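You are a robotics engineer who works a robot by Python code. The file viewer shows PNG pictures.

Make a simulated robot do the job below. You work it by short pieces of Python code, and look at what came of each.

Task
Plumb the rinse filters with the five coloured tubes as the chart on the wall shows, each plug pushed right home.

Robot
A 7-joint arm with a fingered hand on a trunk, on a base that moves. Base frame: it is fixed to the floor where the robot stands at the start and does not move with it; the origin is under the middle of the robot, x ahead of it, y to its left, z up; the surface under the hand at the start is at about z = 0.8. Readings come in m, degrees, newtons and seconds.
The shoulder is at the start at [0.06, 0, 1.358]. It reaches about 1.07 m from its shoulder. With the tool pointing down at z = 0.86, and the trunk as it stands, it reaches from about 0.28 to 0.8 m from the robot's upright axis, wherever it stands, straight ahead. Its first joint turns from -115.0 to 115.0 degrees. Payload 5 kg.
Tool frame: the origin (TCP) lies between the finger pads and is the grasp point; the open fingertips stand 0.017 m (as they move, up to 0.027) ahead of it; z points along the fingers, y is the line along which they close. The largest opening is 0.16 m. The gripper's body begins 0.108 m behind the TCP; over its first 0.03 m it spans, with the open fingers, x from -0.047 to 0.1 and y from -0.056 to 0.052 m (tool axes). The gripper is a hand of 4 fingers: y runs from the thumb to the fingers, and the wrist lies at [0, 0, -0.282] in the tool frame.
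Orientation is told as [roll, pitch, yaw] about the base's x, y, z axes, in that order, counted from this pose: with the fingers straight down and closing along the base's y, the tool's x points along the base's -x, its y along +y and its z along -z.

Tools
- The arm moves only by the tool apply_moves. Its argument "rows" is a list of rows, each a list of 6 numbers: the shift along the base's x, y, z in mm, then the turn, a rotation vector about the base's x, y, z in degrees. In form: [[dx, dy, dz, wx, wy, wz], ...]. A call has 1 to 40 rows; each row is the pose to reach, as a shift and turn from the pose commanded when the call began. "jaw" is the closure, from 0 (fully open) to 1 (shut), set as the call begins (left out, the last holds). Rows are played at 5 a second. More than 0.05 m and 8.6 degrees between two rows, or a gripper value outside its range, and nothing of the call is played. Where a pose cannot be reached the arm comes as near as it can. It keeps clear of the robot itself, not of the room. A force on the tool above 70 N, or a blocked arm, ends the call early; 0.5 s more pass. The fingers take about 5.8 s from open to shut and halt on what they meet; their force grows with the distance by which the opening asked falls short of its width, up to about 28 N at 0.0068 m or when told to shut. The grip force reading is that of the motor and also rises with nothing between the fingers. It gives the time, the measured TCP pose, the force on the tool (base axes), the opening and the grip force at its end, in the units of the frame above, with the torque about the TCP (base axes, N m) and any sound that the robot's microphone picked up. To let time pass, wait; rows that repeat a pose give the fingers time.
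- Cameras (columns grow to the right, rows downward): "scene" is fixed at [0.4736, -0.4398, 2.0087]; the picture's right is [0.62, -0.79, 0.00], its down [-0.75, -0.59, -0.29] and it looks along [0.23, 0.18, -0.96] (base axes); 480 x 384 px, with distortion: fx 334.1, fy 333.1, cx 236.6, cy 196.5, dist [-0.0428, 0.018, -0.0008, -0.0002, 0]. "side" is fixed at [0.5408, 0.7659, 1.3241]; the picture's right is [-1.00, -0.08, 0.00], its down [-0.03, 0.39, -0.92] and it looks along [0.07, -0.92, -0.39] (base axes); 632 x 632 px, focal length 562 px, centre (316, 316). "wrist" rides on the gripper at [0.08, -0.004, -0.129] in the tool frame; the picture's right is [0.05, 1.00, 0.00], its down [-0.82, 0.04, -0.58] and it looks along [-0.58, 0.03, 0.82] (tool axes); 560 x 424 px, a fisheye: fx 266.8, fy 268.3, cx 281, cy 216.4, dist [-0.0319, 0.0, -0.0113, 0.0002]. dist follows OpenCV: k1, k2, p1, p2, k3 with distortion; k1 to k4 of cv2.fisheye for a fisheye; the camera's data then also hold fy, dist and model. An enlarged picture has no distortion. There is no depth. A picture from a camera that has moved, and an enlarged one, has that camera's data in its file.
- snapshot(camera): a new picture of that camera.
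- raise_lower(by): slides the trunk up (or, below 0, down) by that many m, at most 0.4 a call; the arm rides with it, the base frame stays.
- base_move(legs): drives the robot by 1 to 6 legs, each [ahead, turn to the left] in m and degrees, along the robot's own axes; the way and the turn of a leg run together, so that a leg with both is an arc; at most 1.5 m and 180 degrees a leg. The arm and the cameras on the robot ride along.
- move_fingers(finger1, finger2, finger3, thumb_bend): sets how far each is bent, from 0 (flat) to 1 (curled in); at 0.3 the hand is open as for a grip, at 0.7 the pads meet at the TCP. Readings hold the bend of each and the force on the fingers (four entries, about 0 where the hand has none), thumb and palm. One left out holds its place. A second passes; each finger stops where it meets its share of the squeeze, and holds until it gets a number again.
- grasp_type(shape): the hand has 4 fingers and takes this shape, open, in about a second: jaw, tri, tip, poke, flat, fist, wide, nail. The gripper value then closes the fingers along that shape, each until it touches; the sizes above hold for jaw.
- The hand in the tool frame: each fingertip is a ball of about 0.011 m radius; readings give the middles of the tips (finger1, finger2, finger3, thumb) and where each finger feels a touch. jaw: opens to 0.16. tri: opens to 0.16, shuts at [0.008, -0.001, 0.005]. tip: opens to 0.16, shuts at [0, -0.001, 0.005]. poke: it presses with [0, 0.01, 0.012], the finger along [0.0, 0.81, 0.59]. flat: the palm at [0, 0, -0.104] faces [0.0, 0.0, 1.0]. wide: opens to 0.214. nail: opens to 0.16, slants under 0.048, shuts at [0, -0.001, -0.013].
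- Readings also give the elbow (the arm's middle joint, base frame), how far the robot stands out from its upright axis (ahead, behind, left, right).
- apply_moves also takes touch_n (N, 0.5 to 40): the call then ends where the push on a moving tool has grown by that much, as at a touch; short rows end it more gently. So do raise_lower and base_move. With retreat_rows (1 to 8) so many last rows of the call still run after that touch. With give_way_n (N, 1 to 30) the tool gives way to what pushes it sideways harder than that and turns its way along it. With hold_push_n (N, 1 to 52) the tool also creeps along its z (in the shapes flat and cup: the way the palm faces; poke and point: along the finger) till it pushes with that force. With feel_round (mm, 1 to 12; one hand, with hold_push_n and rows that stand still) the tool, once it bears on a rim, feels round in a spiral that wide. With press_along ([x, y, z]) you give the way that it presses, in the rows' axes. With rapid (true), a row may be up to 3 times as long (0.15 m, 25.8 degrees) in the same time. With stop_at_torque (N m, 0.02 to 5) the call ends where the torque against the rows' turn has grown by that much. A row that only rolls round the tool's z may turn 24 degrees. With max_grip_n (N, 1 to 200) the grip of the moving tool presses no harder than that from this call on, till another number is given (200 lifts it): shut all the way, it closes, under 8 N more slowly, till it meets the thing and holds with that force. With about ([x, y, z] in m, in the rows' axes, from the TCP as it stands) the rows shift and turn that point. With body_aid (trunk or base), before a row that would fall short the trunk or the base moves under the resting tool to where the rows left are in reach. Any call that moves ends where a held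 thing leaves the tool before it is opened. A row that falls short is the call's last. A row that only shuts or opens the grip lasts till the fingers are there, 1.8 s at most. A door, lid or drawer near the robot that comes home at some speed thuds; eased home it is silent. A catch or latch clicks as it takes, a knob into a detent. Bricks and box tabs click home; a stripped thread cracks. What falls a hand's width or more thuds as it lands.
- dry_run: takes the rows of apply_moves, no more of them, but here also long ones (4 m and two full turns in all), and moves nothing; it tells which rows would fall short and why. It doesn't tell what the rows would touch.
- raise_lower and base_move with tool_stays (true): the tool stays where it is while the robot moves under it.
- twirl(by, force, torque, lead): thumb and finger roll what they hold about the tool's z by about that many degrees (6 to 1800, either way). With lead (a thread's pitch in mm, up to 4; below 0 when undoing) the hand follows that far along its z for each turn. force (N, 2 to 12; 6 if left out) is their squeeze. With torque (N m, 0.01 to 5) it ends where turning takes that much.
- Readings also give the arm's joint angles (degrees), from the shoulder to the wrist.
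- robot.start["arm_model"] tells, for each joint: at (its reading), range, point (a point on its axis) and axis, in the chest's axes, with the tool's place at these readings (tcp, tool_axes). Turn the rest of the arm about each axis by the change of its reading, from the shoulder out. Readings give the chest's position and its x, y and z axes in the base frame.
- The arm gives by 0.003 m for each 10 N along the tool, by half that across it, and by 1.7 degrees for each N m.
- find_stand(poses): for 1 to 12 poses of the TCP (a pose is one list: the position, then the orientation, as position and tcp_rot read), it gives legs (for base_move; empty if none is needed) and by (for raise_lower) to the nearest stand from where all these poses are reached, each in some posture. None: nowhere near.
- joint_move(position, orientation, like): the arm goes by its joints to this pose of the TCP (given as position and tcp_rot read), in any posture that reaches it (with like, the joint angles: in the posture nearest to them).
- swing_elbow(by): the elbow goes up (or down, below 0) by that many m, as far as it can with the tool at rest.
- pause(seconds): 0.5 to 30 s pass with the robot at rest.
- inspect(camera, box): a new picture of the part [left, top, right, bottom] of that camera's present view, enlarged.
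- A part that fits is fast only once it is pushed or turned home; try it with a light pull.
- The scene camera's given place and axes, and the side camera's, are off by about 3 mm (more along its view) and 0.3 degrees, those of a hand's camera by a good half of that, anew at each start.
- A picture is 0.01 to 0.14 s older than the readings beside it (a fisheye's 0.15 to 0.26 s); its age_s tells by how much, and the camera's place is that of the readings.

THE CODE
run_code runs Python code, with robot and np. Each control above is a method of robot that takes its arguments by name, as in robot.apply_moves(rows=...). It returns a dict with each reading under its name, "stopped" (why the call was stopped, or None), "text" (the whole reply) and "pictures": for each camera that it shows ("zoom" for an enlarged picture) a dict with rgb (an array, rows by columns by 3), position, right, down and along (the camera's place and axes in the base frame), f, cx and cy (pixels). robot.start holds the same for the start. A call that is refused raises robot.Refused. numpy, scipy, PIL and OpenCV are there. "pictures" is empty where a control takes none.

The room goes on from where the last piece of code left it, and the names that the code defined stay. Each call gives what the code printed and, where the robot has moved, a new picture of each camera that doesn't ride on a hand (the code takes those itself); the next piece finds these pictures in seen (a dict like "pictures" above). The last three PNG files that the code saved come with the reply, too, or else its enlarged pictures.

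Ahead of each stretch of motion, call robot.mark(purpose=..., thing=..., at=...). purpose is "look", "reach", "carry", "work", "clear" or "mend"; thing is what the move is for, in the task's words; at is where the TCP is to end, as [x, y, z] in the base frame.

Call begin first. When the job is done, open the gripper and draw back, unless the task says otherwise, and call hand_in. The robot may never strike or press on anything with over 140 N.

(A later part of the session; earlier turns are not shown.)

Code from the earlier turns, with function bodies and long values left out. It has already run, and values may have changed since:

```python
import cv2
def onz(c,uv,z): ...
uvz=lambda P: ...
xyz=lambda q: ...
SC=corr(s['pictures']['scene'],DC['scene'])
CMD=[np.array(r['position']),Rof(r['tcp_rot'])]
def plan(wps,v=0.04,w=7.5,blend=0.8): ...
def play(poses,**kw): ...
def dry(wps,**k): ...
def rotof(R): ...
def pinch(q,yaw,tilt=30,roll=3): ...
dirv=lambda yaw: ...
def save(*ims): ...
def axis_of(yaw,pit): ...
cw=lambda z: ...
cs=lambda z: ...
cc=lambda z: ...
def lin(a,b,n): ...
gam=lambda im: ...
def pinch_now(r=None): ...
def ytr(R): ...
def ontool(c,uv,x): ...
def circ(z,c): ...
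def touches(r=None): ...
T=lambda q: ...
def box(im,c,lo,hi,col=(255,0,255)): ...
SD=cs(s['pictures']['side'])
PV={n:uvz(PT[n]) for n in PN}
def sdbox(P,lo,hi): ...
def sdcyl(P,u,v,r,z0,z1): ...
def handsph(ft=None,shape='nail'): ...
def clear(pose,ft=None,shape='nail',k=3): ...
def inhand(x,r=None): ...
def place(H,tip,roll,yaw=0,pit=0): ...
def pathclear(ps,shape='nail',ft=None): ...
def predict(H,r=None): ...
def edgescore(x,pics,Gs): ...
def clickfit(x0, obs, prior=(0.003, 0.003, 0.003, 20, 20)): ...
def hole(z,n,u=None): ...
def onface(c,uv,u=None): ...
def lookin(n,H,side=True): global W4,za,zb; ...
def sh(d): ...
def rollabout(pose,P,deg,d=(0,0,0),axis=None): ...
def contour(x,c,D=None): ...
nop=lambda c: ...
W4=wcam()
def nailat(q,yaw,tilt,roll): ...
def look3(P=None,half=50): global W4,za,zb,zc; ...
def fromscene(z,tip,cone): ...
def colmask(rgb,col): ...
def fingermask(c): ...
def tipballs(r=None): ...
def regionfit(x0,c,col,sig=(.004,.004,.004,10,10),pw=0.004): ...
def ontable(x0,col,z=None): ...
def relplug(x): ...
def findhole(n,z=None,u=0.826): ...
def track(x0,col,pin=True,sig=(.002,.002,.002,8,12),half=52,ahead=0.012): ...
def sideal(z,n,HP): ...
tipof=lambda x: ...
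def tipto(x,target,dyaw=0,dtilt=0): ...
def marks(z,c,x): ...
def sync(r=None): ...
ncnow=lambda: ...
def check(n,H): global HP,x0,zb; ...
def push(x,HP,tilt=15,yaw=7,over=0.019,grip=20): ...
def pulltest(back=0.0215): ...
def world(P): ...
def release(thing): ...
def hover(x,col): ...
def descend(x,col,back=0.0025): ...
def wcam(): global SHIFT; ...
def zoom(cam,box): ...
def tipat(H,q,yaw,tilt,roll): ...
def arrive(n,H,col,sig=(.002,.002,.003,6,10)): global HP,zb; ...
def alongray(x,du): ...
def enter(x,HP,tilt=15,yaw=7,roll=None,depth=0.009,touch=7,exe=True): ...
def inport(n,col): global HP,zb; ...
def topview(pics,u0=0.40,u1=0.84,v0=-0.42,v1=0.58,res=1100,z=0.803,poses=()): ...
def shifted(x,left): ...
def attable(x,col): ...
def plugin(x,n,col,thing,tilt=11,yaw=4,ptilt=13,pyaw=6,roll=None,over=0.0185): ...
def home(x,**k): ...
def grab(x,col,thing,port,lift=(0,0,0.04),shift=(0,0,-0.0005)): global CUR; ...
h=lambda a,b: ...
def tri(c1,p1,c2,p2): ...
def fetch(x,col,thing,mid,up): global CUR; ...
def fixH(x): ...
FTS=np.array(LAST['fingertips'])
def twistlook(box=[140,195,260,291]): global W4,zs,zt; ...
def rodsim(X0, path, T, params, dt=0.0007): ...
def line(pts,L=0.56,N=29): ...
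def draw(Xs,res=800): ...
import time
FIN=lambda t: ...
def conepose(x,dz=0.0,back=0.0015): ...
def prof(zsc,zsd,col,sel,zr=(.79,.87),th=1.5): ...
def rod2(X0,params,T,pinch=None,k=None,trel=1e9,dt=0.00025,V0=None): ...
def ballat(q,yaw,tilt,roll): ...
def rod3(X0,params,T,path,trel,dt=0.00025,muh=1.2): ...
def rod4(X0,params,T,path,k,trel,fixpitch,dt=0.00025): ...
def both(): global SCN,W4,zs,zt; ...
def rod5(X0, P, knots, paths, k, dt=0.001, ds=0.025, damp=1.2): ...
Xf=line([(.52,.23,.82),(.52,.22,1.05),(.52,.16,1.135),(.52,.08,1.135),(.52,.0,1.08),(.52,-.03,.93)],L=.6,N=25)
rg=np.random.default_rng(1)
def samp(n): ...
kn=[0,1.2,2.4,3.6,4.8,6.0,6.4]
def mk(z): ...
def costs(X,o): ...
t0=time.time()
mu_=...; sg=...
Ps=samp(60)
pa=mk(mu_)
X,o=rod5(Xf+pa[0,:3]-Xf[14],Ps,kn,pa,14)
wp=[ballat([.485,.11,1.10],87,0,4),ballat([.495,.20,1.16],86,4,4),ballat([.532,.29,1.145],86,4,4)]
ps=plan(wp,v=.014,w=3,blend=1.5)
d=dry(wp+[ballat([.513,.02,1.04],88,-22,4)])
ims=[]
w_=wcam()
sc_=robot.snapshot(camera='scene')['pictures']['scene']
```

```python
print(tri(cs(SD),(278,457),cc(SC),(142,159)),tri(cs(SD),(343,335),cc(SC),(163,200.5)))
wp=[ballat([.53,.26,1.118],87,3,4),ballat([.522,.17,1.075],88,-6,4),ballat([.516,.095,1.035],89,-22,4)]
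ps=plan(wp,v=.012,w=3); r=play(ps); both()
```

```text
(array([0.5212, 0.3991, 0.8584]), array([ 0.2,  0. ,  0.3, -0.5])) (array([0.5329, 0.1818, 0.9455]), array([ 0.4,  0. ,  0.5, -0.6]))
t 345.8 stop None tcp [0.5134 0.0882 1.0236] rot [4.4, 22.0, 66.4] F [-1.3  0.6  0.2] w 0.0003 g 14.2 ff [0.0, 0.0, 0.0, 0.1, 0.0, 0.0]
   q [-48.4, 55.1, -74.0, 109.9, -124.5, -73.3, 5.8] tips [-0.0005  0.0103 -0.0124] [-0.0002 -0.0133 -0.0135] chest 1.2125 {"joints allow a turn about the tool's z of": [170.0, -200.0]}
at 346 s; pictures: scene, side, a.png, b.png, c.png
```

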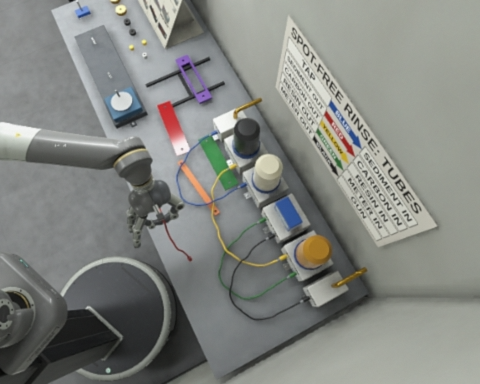

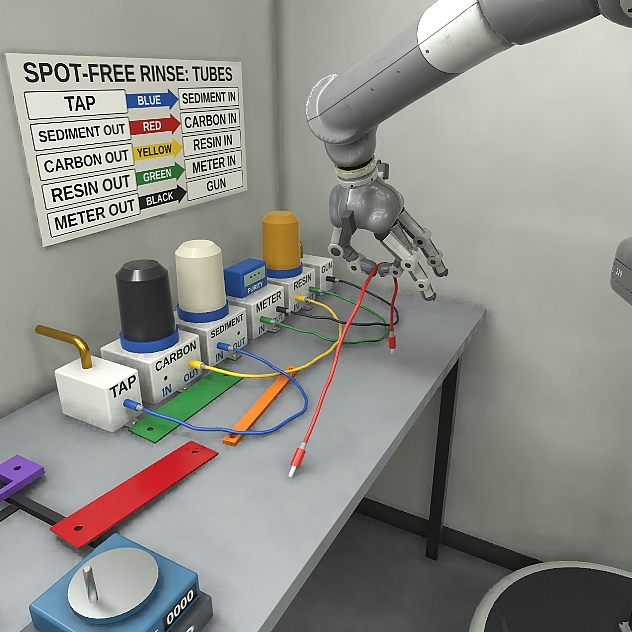

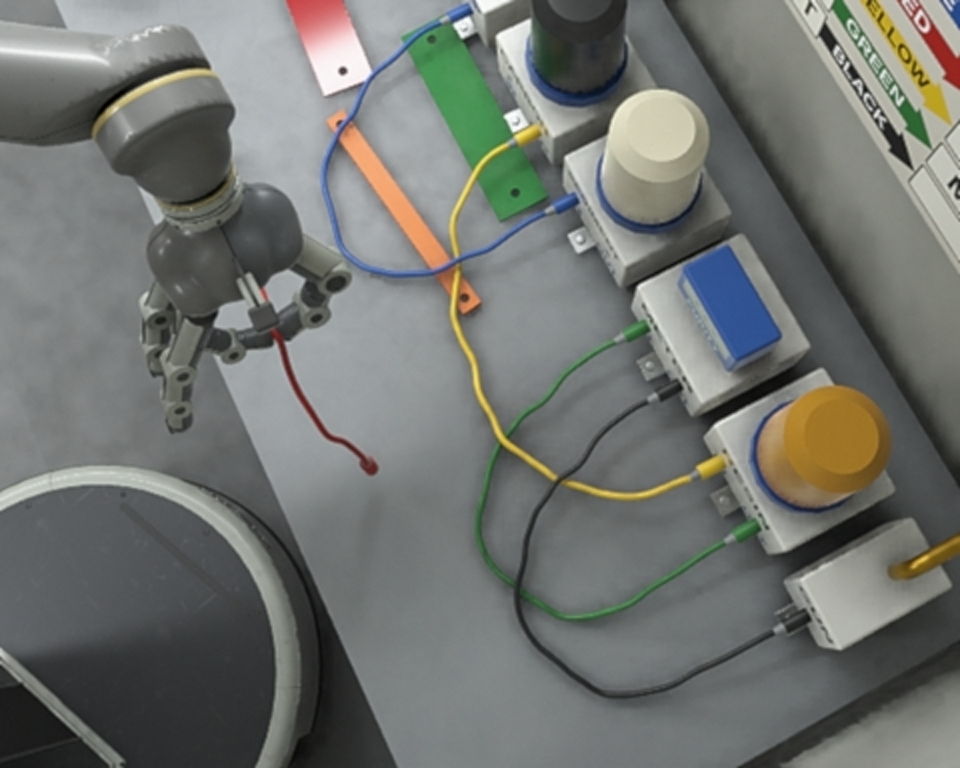

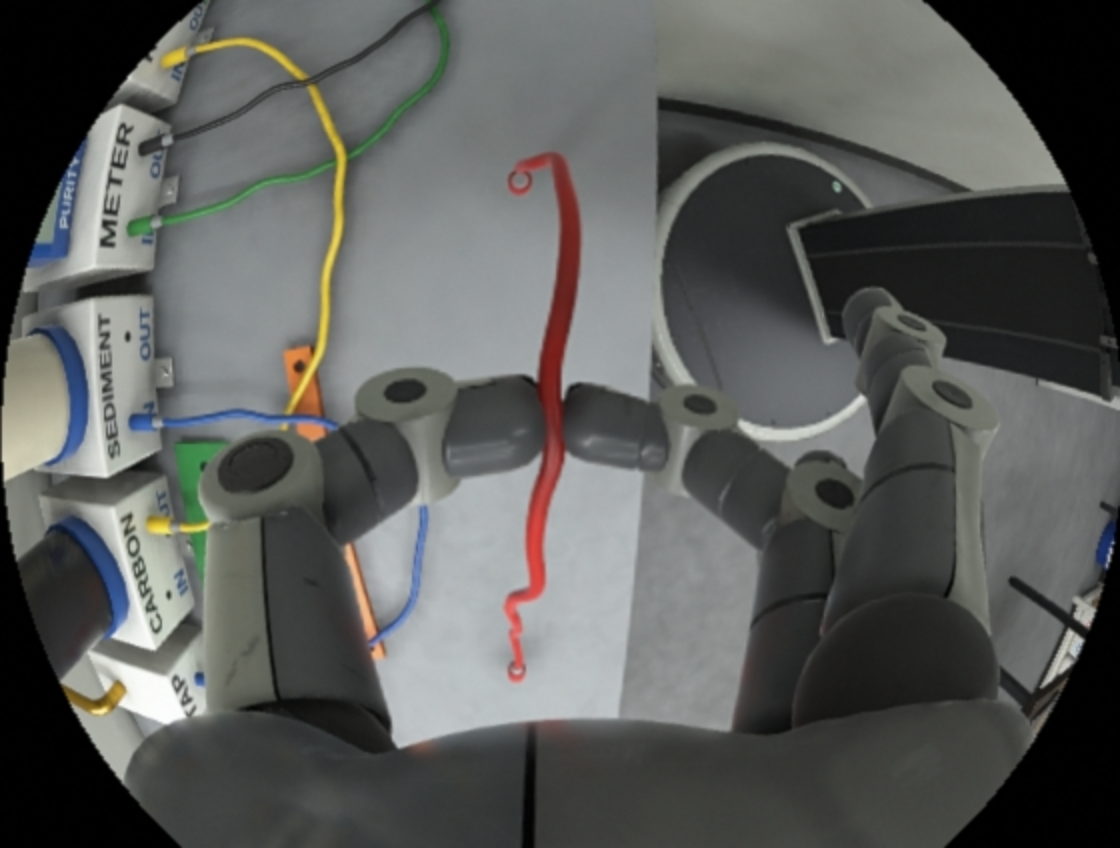

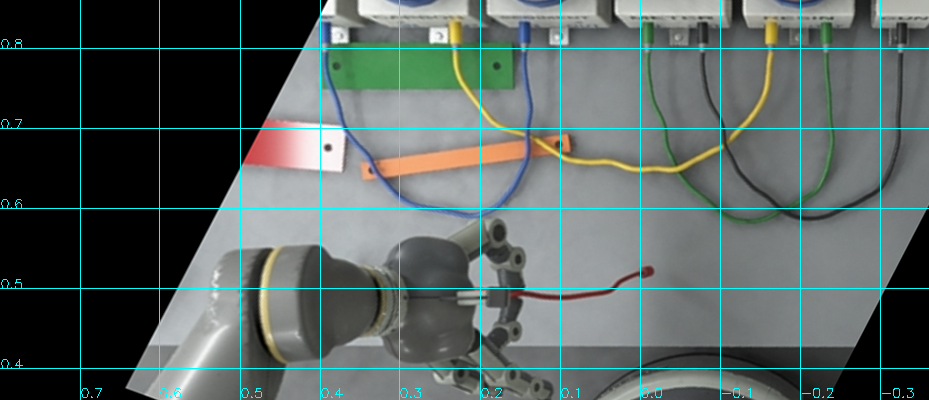

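```python
print(tri(cs(SD),(392,342),cc(SC),(189,257.5)),uvz(onz(cs(SD),(291,476),.803)))
Xn=line([(.525,.36,.803),(.522,.30,.84),(.518,.15,1.0),(.514,.093,1.038),(.512,.04,1.03),(.512,-.01,.97),(.52,-.025,.81)],L=.6,N=25); print(Xn[14],Xn[-1])
def samp(n): return np.c_[rg.uniform(1.3e-3,2.0e-3,n),np.linspace(.3,.9,n),rg.uniform(.08,.18,n),np.zeros(n),np.where(np.arange(n)%2,1,-1)*rg.uniform(2,9,n)]
kn=[0,1.0,2.0,3.0,4.0,5.0,5.4]
def mk(z):
    u1,v1,z1,y1,u2,v2,z2,y2,u3,v3,z3,y3,u4,v4,y4=z
    return np.array([(.514,.093,1.038,89,0)]*2+[(u1,v1,z1,y1,0),(u2,v2,z2,y2,0),(u3,v3,max(z3,.83),y3,0)]+[(u4,v4,.82,y4,0)]*2)
mu_=np.array([.514,.095,1.02,89, .514,.16,.97,89, .514,.13,.88,89, .512,.06,90.]); sg=np.array([.006,.02,.012,2, .008,.03,.02,3, .008,.03,.02,3, .006,.03,3.])
for it in range(9):
    Z=mu_+sg*rg.standard_normal((40,15)); Z[0]=mu_; Ps=samp(20); paths=np.repeat(np.array([mk(z) for z in Z]),20,0)
    X,o=rod5(Xn,np.tile(Ps,(40,1)),kn,paths,14); c=costs(X,o).reshape(40,20)
    if it==0: print(o[4,:20:4,-2].round(3),o[4,:20:4,0].round(3))
    ln=np.array([np.linalg.norm(np.diff(mk(z)[:,:3],axis=0),axis=1).sum() for z in Z]); J=c.mean(1)+.1*c.max(1)+.02*ln; el=Z[np.argsort(J)[:8]]
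    print(it,J[0].round(4),np.sort(J)[:4].round(4)); mu_=el.mean(0); sg=.6*sg+.45*el.std(0)
print(mk(mu_).round(3))
Ps=samp(60); pa=mk(mu_); X,o=rod5(Xn,Ps,kn,pa,14); print(costs(X,o).round(3)); save(draw(X[::4]))
```

```text
(array([ 0.5222, -0.0144,  0.8534]), array([ 0.3,  0. ,  0.4, -0.4])) [0.5229 0.3654 0.803 ]
[0.5145 0.1001 1.0333] [ 0.5175 -0.0202  0.8609]
[[ 0.501 -0.006  0.842]
 [ 0.499 -0.01   0.846]
 [ 0.504  0.     0.84 ]
 [ 0.504  0.009  0.837]
 [ 0.496 -0.021  0.852]] [[0.528 0.337 0.803]
 [0.527 0.341 0.803]
 [0.526 0.341 0.803]
 [0.526 0.342 0.803]
 [0.528 0.343 0.803]]
0 0.3759 [0.2321 0.2549 0.2649 0.2739]
1 0.2976 [0.1357 0.192  0.2045 0.2086]
2 0.3885 [0.0826 0.0918 0.1407 0.1805]
3 0.2761 [0.0613 0.1059 0.1113 0.1418]
4 0.0972 [0.0717 0.0771 0.0848 0.0858]
5 0.0803 [0.0757 0.0763 0.0787 0.0796]
6 0.0799 [0.0615 0.0697 0.0749 0.0784]
7 0.0776 [0.07   0.0732 0.0736 0.0776]
8 0.0732 [0.06   0.0615 0.0636 0.0659]
[[ 0.514  0.093  1.038 89.     0.   ]
 [ 0.514  0.093  1.038 89.     0.   ]
 [ 0.509  0.07   1.003 88.084  0.   ]
 [ 0.519  0.182  0.977 91.249  0.   ]
 [ 0.519  0.227  0.847 86.336  0.   ]
 [ 0.521  0.073  0.82  93.495  0.   ]
 [ 0.521  0.073  0.82  93.495  0.   ]]
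[0.013 0.    0.    0.017 0.    0.016 0.02  0.013 0.    0.017 0.001 0.006 0.    0.009 0.011 0.005 0.014 0.096 0.019 0.103 0.014 0.07  0.016 0.015 0.    0.088
 0.    0.    0.    0.003 0.004 0.092 0.    0.059 0.03  0.094 0.029 0.081 0.011 0.102 0.057 0.113 0.034 0.094 0.017 0.095 0.032 0.098 0.071 0.1   0.023 0.098
 0.054 0.096 0.05  0.105 0.036 0.126 0.067 0.082]
at 346 s; pictures: a.png
```

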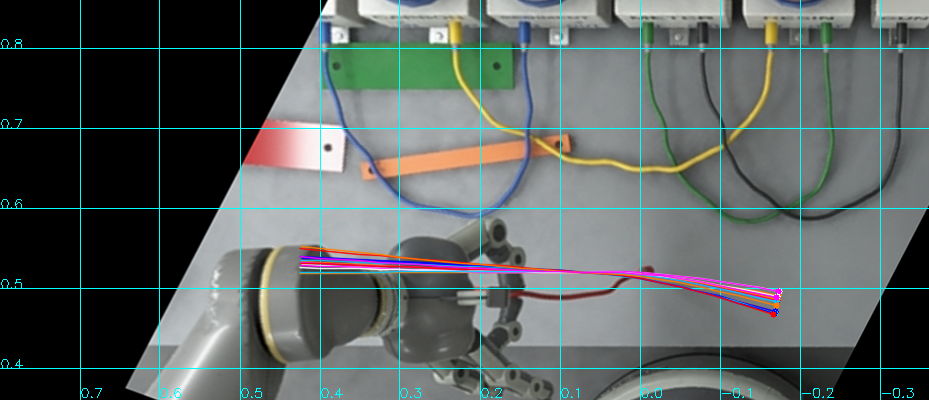

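```python
wp=[ballat([.512,.088,1.003],88,-18,4),ballat([.517,.18,0.972],90,-6,4),ballat([.518,.19,0.935],89,-3,4)]
ps=plan(wp,v=.011,w=3); r=play(ps); both()
```

```text
t 351.3 stop None tcp [0.5151 0.1884 0.9212] rot [4.3, 3.1, 65.2] F [ 0.2  0.6 -0.1] w 0.0003 g 14.0 ff [0.0, 0.0, 0.0, 0.1, 0.0, 0.0]
   q [-40.1, 53.9, -57.7, 109.5, -108.7, -65.6, -2.1] tips [-0.0005  0.01   -0.0101] [-0.0002 -0.0133 -0.0135] chest 1.2125 {"joints allow a turn about the tool's z of": [170.0, -200.0]}
at 351 s; pictures: scene, side, a.png, b.png, c.png
```

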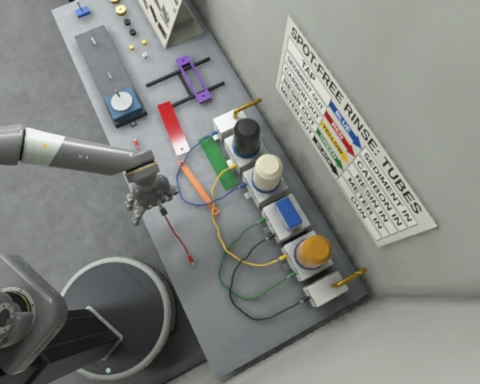

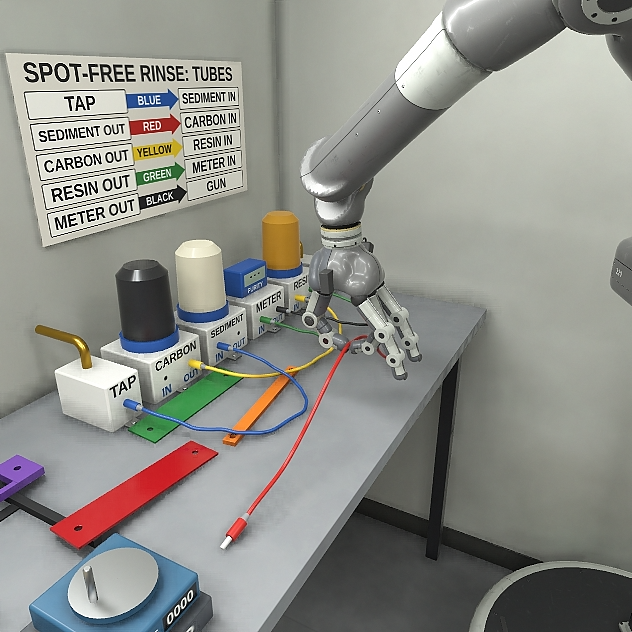

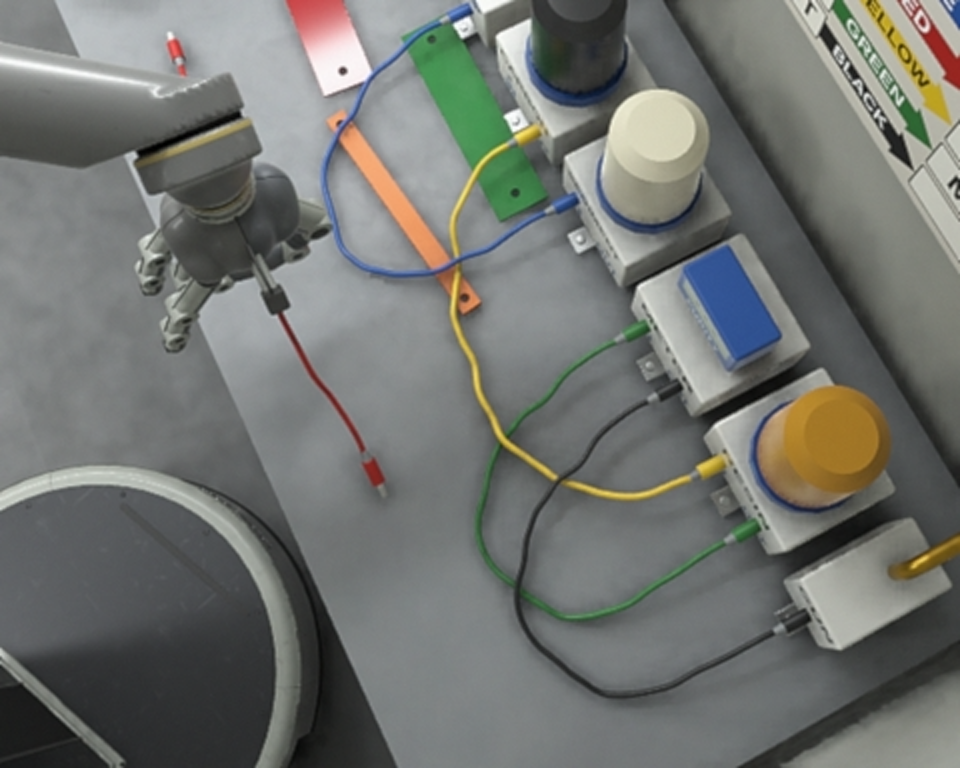

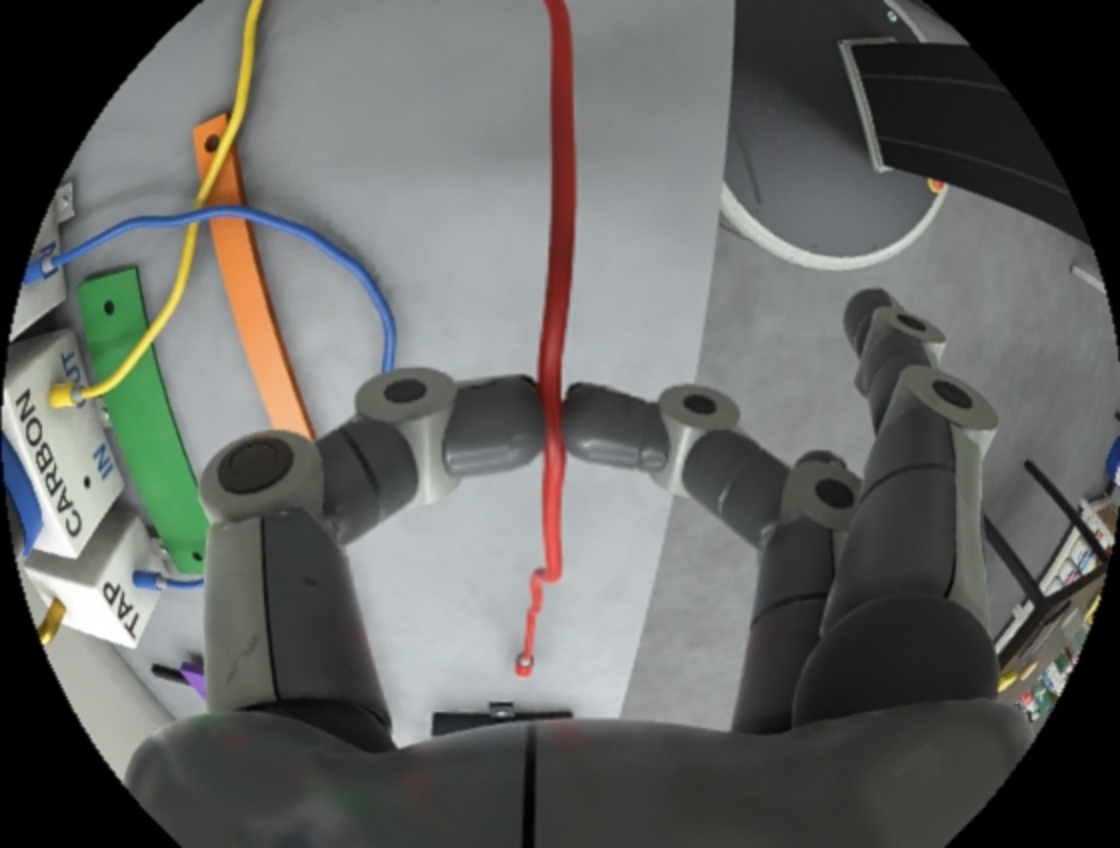

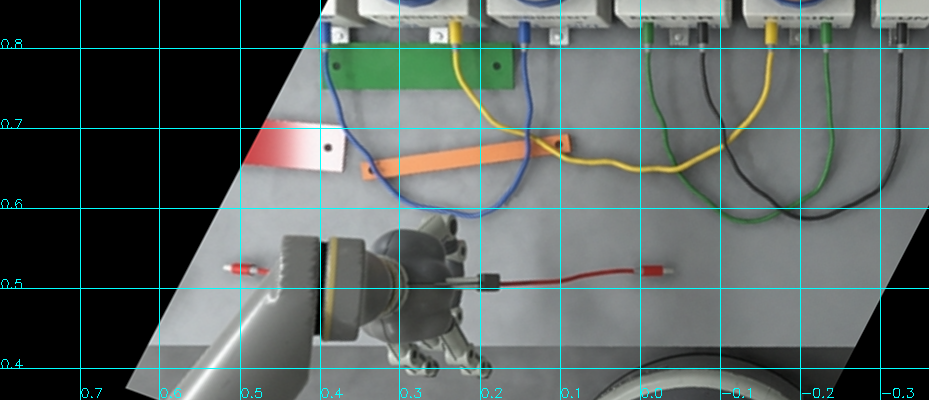

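```python
wp=[ballat([.516,.185,0.87],89,0,5),ballat([.514,.17,0.822],89,0,5)]
r=play(plan(wp,v=.013,w=3))
robot.mark(purpose='clear',thing='red tube',at=xyz([.514,.16,.87]).tolist())
r=play([tuple(CMD)],jaw=0.885,max_grip_n=12); both()
zt=zoom('scene',[150,225,250,305]); save(cv2.resize(zt['rgb'],None,fx=2,fy=2,interpolation=cv2.INTER_CUBIC),W4,draw([]))
```

```text
t 353.9 stop None tcp [0.5105 0.1688 0.8088] rot [4.8, 0.2, 64.9] F [-0.3 -0.8  0.3] w 0.0003 g 13.6 ff [0.0, 0.0, 0.0, 0.1, 0.0, 0.0]
   q [-31.4, 63.5, -48.0, 109.1, -97.5, -56.8, -16.6] tips [-0.0005  0.01   -0.0101] [-0.0002 -0.0133 -0.0135] chest 1.2119 {"joints allow a turn about the tool's z of": [180.0, -160.0]}
t 355.1 stop None tcp [0.5106 0.1688 0.8087] rot [5.4, 0.1, 64.9] F [-0.7 -0.2 -0.7] w 0.0191 g 0.0 ff [0.0, 0.0, 0.0, 0.0, 0.0, 0.0]
   q [-31.0, 63.6, -47.9, 108.8, -97.6, -57.4, -16.3] tips [-0.0001  0.0198 -0.0119] [-0.0003 -0.0222 -0.0136] chest 1.212 {'mean force': [-0.32, -0.12, 0.16], "joints allow a turn about the tool's z of": [180.0, -160.0]}
at 355 s; pictures: scene, side, a.png, b.png, c.png
```

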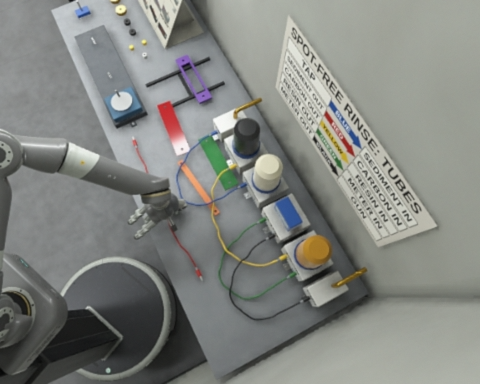

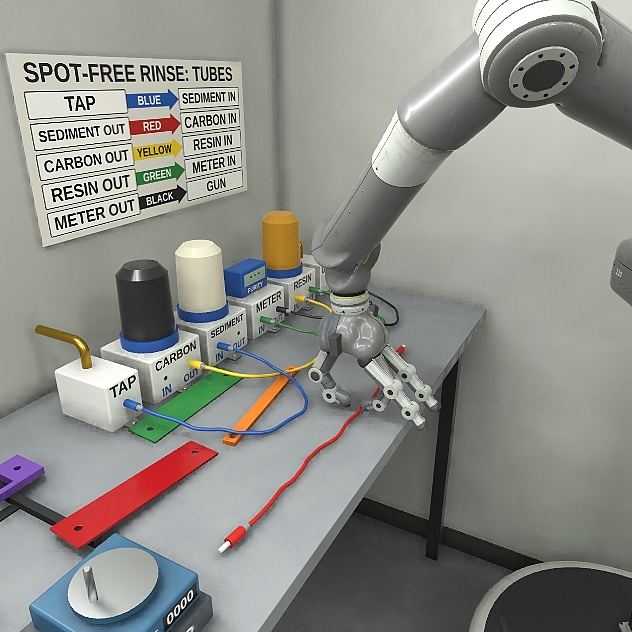

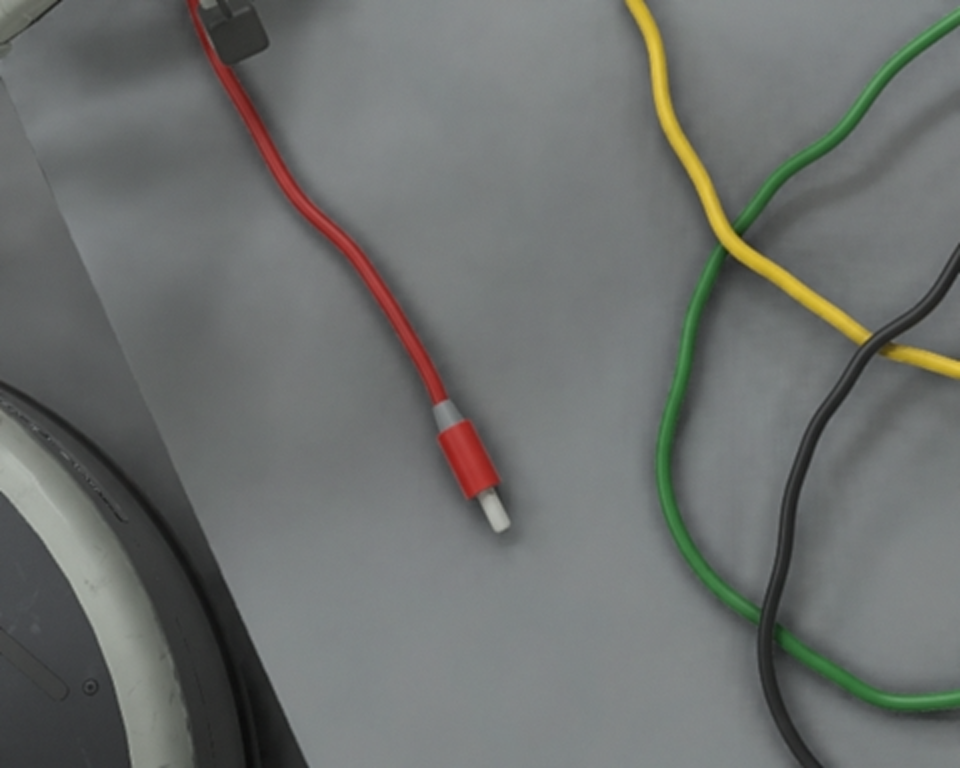

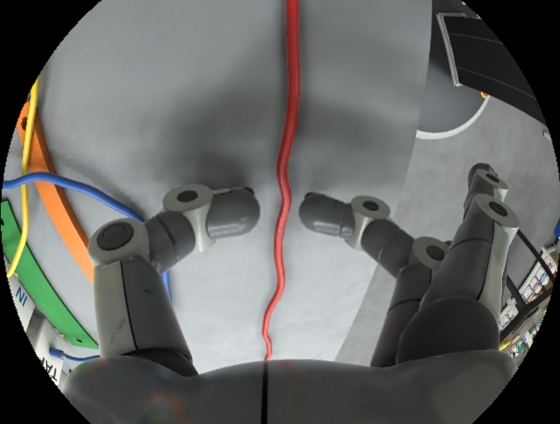

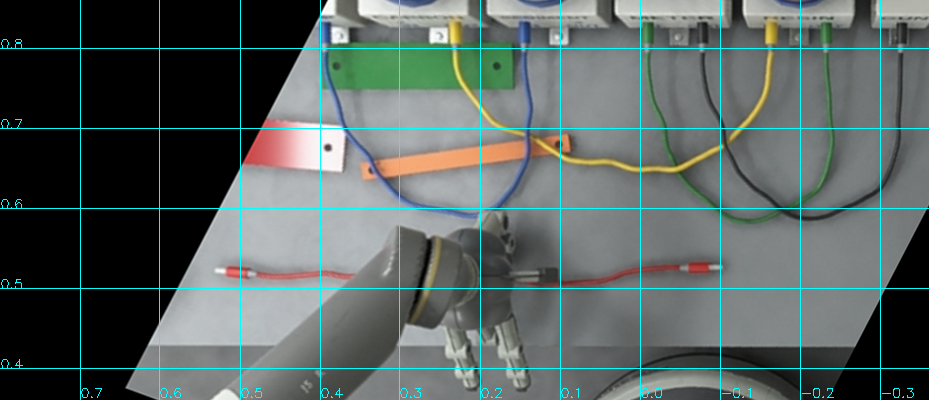

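```python
x=fromscene(zt,h(502,530),h(441,403)); print(x)
PAR=[(1.3e-3,.8,.2),(1.5e-3,.4,.15),(2e-3,.6,.1),(2e-3,.4,.1),(2.2e-3,.25,.08),(1.5e-3,.3,.12)]
X0=line([(.525,-.05,.803),(.51,.12,.803),(.522,.52,.803)],L=0.575)
S0=[(0,.525,-.05,.803,-90,0),(.2,.525,-.05,.803,-90,0),(1,.535,-.05,.85,-88,0)]; FIN=lambda t:[(t,.77,.066,.84,4,-7),(t+.5,.797,.067,.838,0,0)]
paths={'a':S0+[(2,.62,-.02,.89,-68,-2),(3.8,.73,.06,.89,-4,-4)]+FIN(4.8),'b':S0+[(2,.64,-.03,.89,-62,-2),(3.2,.73,.01,.89,-10,-4),(3.8,.745,.062,.885,0,-4)]+FIN(4.8)}
ims=[]
for n,p in paths.items():
    XY,o=rodsim(X0,p,p[-1][0]+1.5,PAR); ims.append(draw(XY)); print(n,XY[:,-3].round(3)[:,:2].tolist())
save(*ims,topview([cc(zt)],0.43,0.76,-0.2,0.08,2400,poses=[conepose(x,-0.002,0.002)]))
```

```text
len 0.05197508949833995
[  0.5262  -0.0742   0.8058 -89.8221   0.    ]
a [[0.521, 0.481], [0.521, 0.473], [0.519, 0.473], [0.518, 0.468], [0.511, 0.461], [0.519, 0.468]]
b [[0.522, 0.471], [0.521, 0.459], [0.52, 0.461], [0.519, 0.457], [0.512, 0.451], [0.519, 0.455]]
at 355 s; pictures: a.png, b.png, c.png
```

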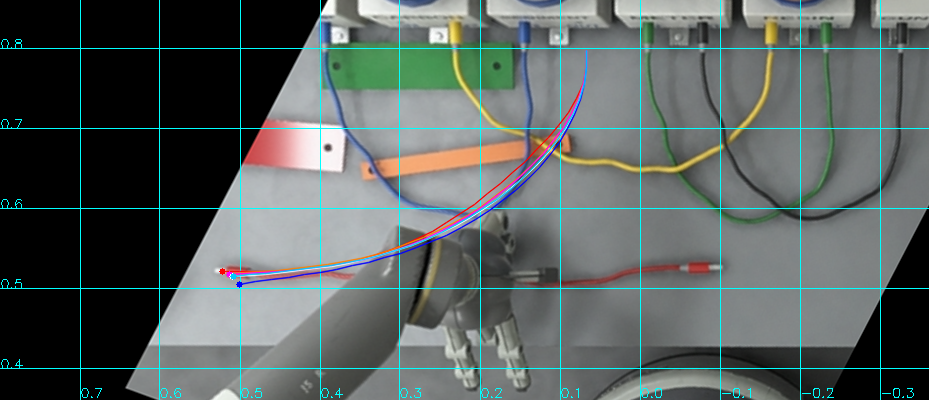

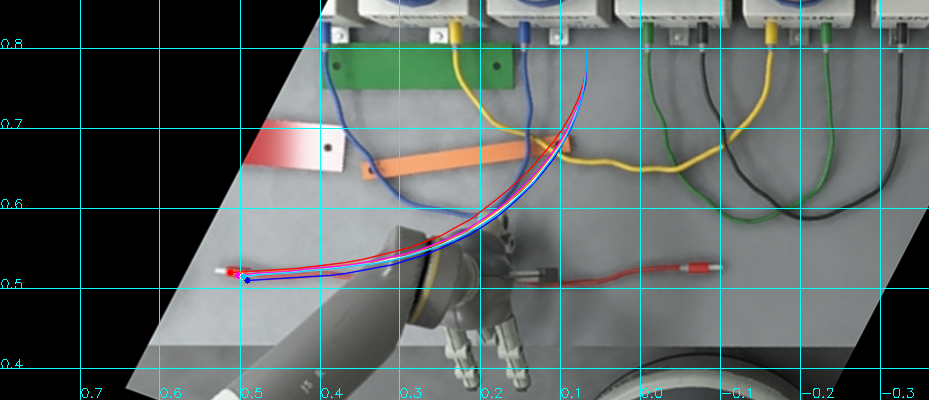

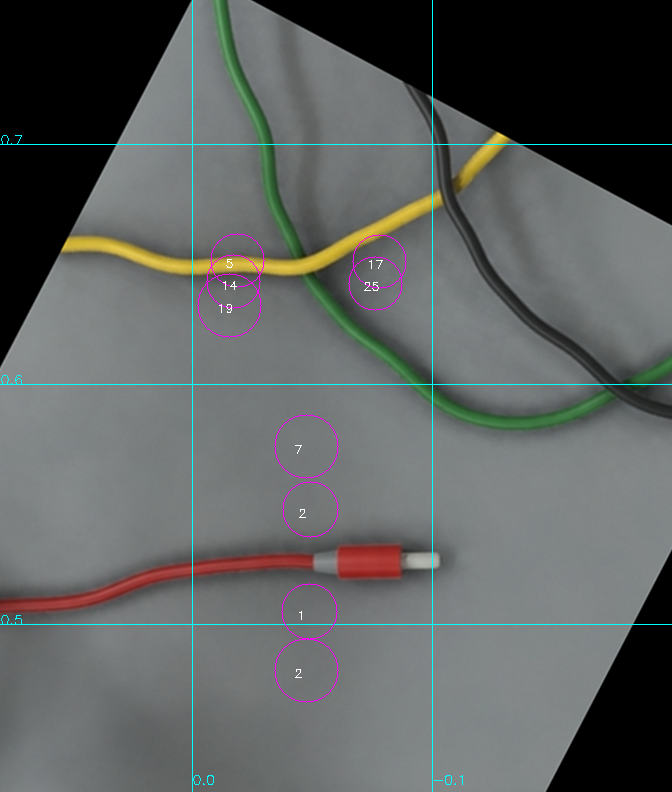

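```python
TILT,ROLL=10,3.8; x[1]+=0.004; sync(); up=ballat([.514,.168,0.865],87,2,5)
x1=fetch(x,'r','red tube plug',[nailat([0.52,0.12,0.89],55,5,4),nailat([0.525,0.03,0.895],-20,9,4),nailat([0.526,-0.045,0.88],x[3]+8,10,4)],up)
```

```text
(126.0, 'f3-plug') every row is in reach

t 361.3 stop None tcp [ 0.5283 -0.0466  0.8168] rot [3.5, -10.1, -114.4] F [-0.2  0.5  1.1] w 0.0193 g 0.1 ff [0.1, 0.0, 0.0, 0.1, 0.1, 0.0]
   q [-19.1, 65.6, -54.3, 117.7, -90.0, -44.1, 130.2] tips [-0.0001  0.0198 -0.0119] [-0.0003 -0.0222 -0.0136] chest 1.2116 {"joints allow a turn about the tool's z of": [40.0, -300.0]}
region [  0.525   -0.0678   0.8053 -88.4692  -0.2378] 0.73
plug [  0.5249  -0.0678   0.8053 -88.8348  -0.4477] rms px 0.59 
nail corners vs rear face (ahead, left, up) mm [-0.2  0.8 14.5] rel tilt/yaw [10.5  0.9]
at 361 s; pictures: scene, side, a.png, b.png, c.png
```

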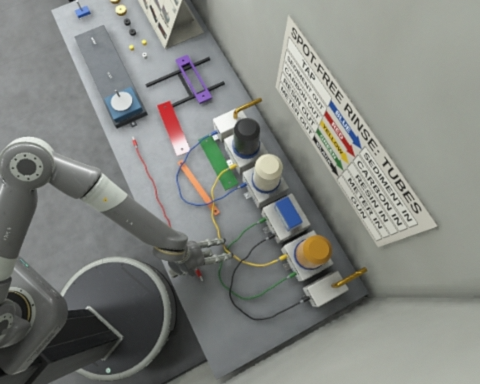

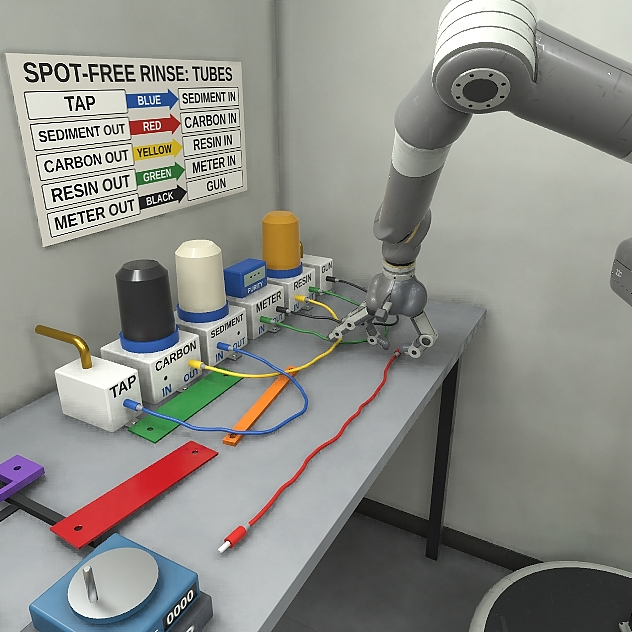

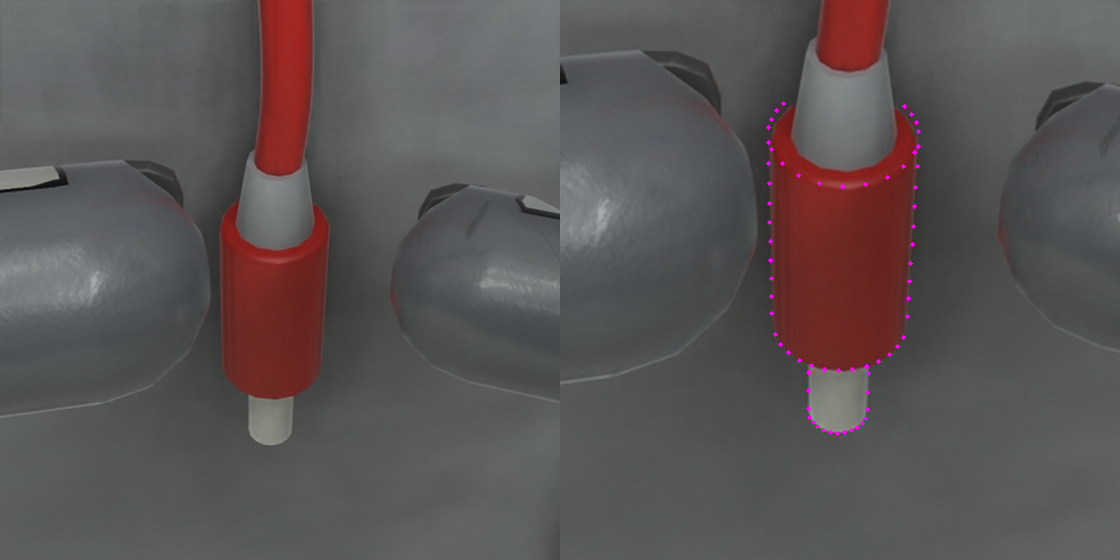

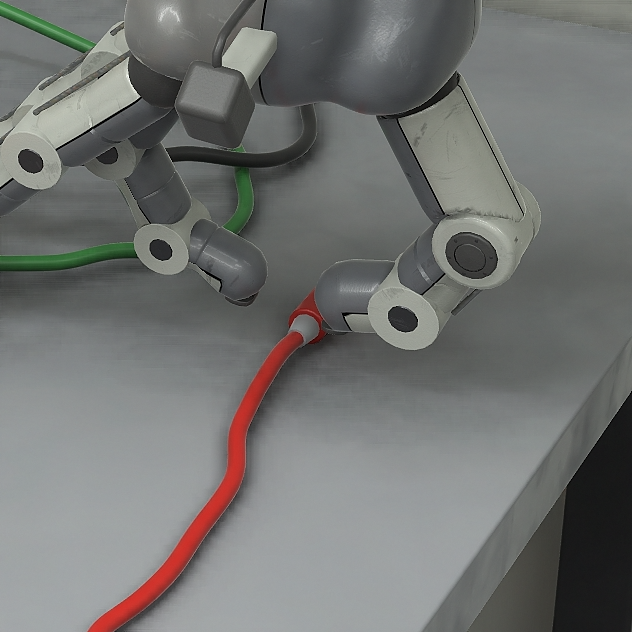

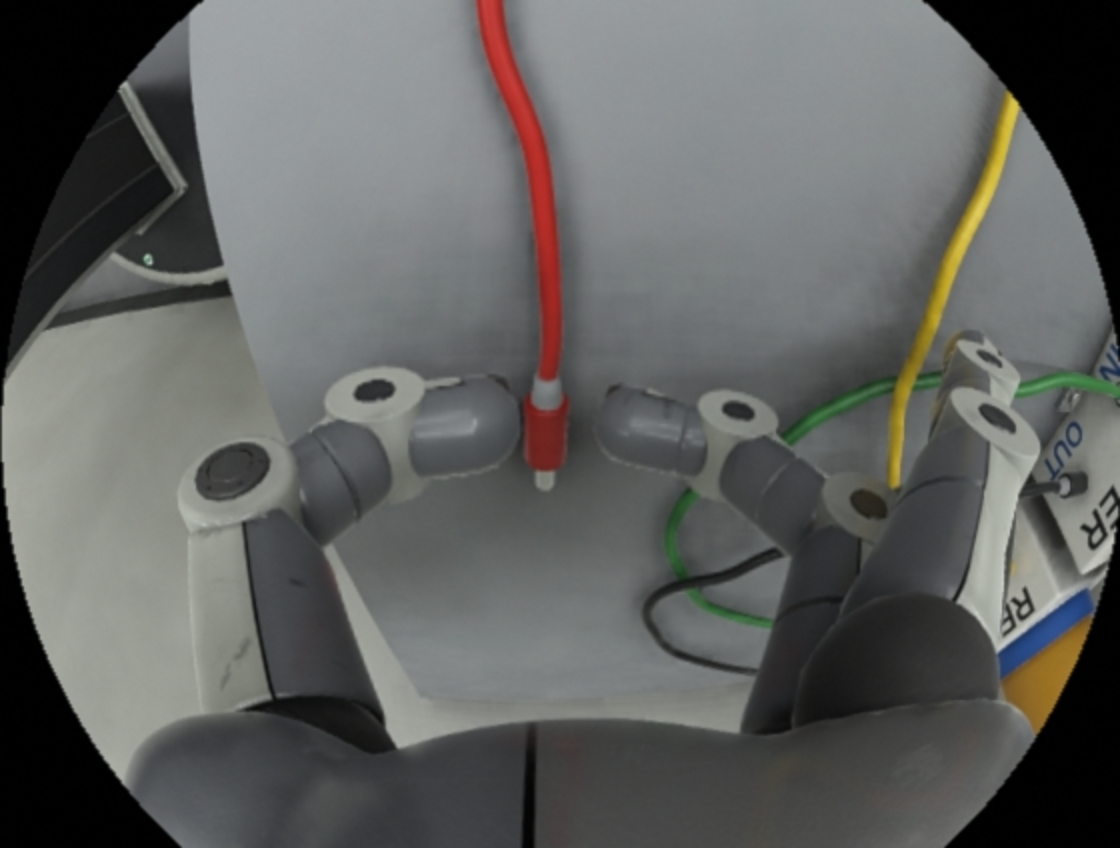

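```python
x1=descend(x1,'r',back=0.0013)
```

```text
t 363.4 stop stopped in row 7: the force on the tool changed by as much as was asked; the commanded pose now lies on the row's line, as far along as the tool got tcp [ 0.527  -0.0472  0.7999] rot [3.9, -9.7, -113.9] F [-0.6 -0.3  0.8] w 0.0192 g 0.0 ff [0.0, 0.0, 0.0, 0.0, 0.9, 0.0]
   q [-18.2, 67.4, -52.9, 117.2, -86.3, -43.6, 126.9] tips [-0.0001  0.0198 -0.0119] [-0.0003 -0.0222 -0.0136] chest 1.2114 {'touch': [None, None, None, [0.0089, -0.0231, -0.003]], "joints allow a turn about the tool's z of": [40.0, -320.0], 'stopped in row 7': "the force on the tool changed by as much as was asked; the commanded pose now lies on the row's line, as far along as the tool got"}
[None, None, None, array([ 0.5038, -0.0379,  0.8007])]
region [  0.5249  -0.0695   0.8057 -88.9257   0.1901] 0.81
plug [  0.5248  -0.0697   0.8057 -89.0189   0.0358] rms px 0.45 
nail corners vs rear face (ahead, left, up) mm [-2.2  0.5 -2.9] rel tilt/yaw [9.6 0.2]
at 363 s; pictures: scene, side, a.png, b.png, c.png
```

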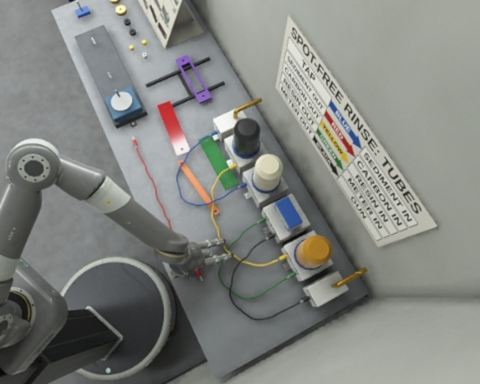

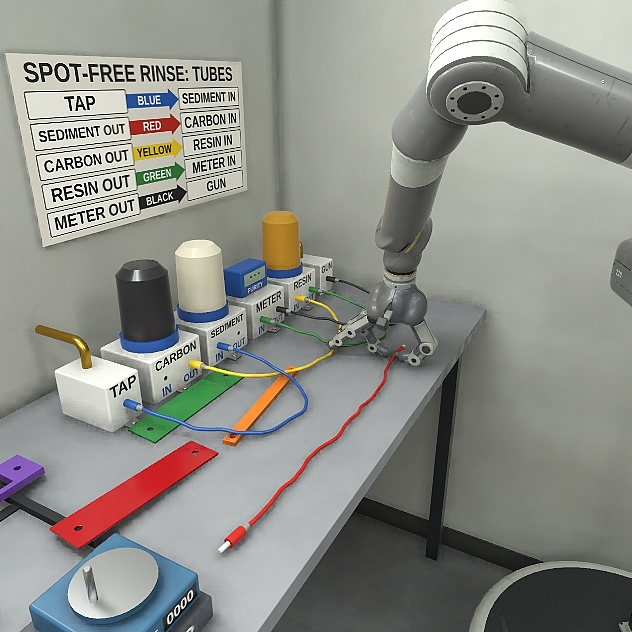

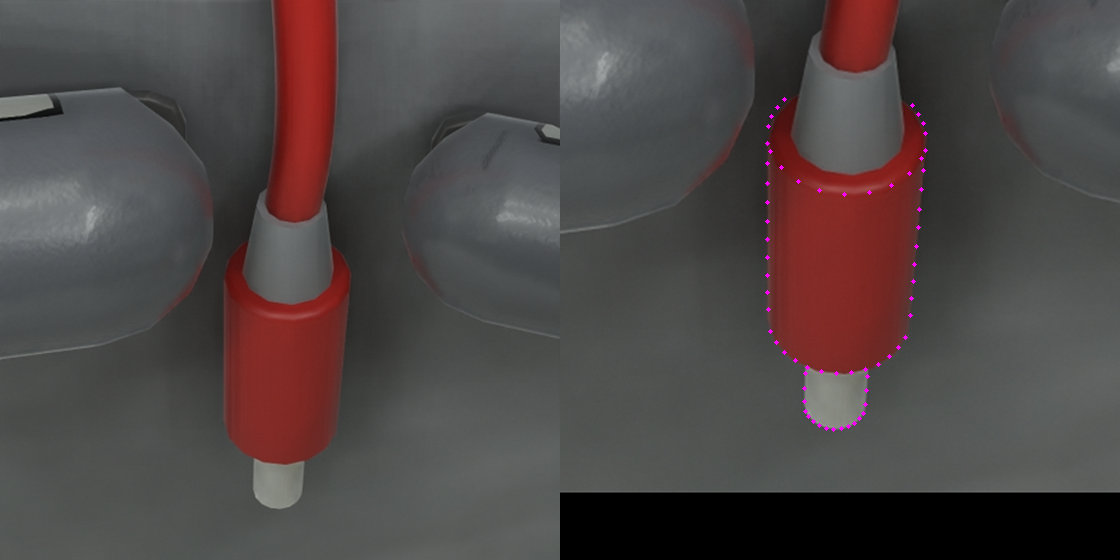

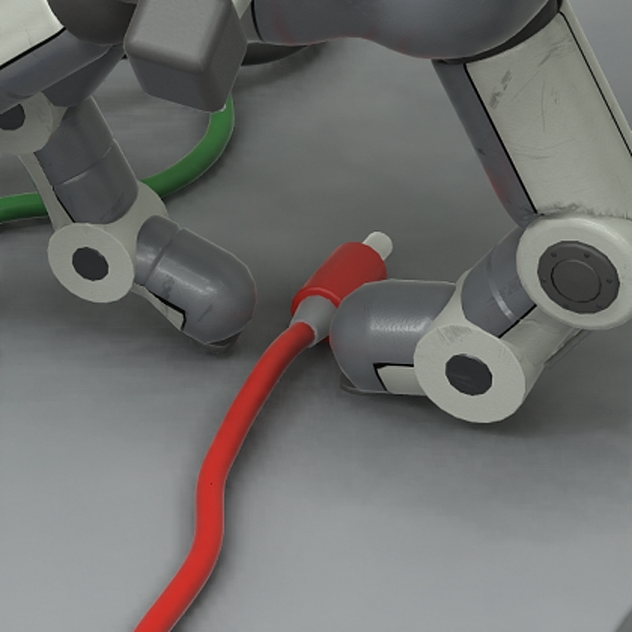

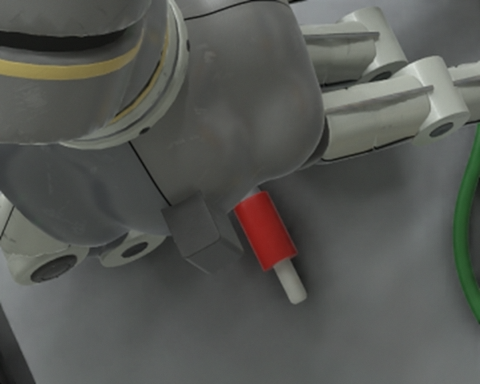

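```python
xg=grab(x1,'r','red tube plug to SEDIMENT OUT','Sout',lift=(0.008,0,0.045),shift=0.0004*dirv(x1[3])+[0,0,0.0003])
if xg is not None:
    H=fixH(xg); print(H)
    for yaw,tilt,roll in[(3,11,4),(6,14,0),(6,14,3),(6,14,6),(7,15,6),(7,15,9)]:
        print(yaw,tilt,roll,clear(nailat([0.802,PV['Sout'][1],0.837],yaw,tilt,roll),ft=FTS,k=4))
```

```text
t 365.2 stop None tcp [ 0.5283 -0.0463  0.8022] rot [4.2, -9.8, -114.1] F [2.  1.  2.4] w 0.0 g 5.1 ff [0.0, 1.6, 0.1, 0.0, 2.0, 0.0]
   q [-18.5, 67.3, -53.0, 117.5, -86.0, -43.1, 126.5] tips [ 0.0007  0.009  -0.0113] [ 0.0001 -0.0146 -0.0132] chest 1.2115 {'touch': [None, [-0.0028, 0.0004, -0.0074], None, [-0.0042, -0.0051, -0.0087]], "joints allow a turn about the tool's z of": [40.0, -320.0]}
[None, array([ 0.5282, -0.0478,  0.81  ]), None, array([ 0.5226, -0.0491,  0.8111])]
sep 0.0236
t 366.6 stop None tcp [ 0.5353 -0.0458  0.8463] rot [3.8, -10.0, -114.0] F [-0.9  0.  -0.2] w 0.0 g 4.7 ff [0.0, 1.5, 0.0, 0.0, 1.8, 0.0]
   q [-20.7, 63.6, -57.6, 117.8, -92.7, -46.8, 132.7] tips [ 0.0007  0.009  -0.0113] [ 0.0001 -0.0146 -0.0132] chest 1.2114 {'touch': [None, [-0.0032, 0.001, -0.0068], None, [-0.0046, -0.0054, -0.0069]], "joints allow a turn about the tool's z of": [40.0, -340.0]}
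[None, array([ 0.5358, -0.0477,  0.8536]), None, array([ 0.5295, -0.0492,  0.8535])]
region [  0.5355  -0.0813   0.8403 -82.7165   1.3706] 0.55
plug [  0.5352  -0.08     0.8417 -82.0029  -1.5704] rms px 0.61 
nail corners vs rear face (ahead, left, up) mm [-13.1   1.1   6. ] rel tilt/yaw [11.9  7. ]
pin tip [ 0.5392 -0.1086  0.841 ]
(array([-0.0534,  0.0029,  0.0082]), array([-0.9708,  0.1215,  0.2066]))
3 11 4 [('f3-block', -4.1), ('f3-plug', 10.0), ('fin-can', 10.6), ('f3-can', 12.9)]
6 14 0 [('f3-block', 1.4), ('f3-plug', 7.5), ('f1-table', 11.4), ('fin-can', 11.8)]
6 14 3 [('f3-block', 1.3), ('f3-plug', 10.1), ('fin-can', 14.5), ('f2-plug', 15.5)]
6 14 6 [('f3-block', 1.3), ('f3-plug', 12.9), ('f2-plug', 17.4), ('fin-can', 17.8)]
7 15 6 [('f3-block', 3.0), ('f3-plug', 13.1), ('f2-plug', 17.6), ('th-block', 17.9)]
7 15 9 [('f3-block', 2.9), ('f3-plug', 16.0), ('th-block', 18.0), ('f3-can', 18.3)]
at 367 s; pictures: scene, side, a.png, b.png, c.png
```

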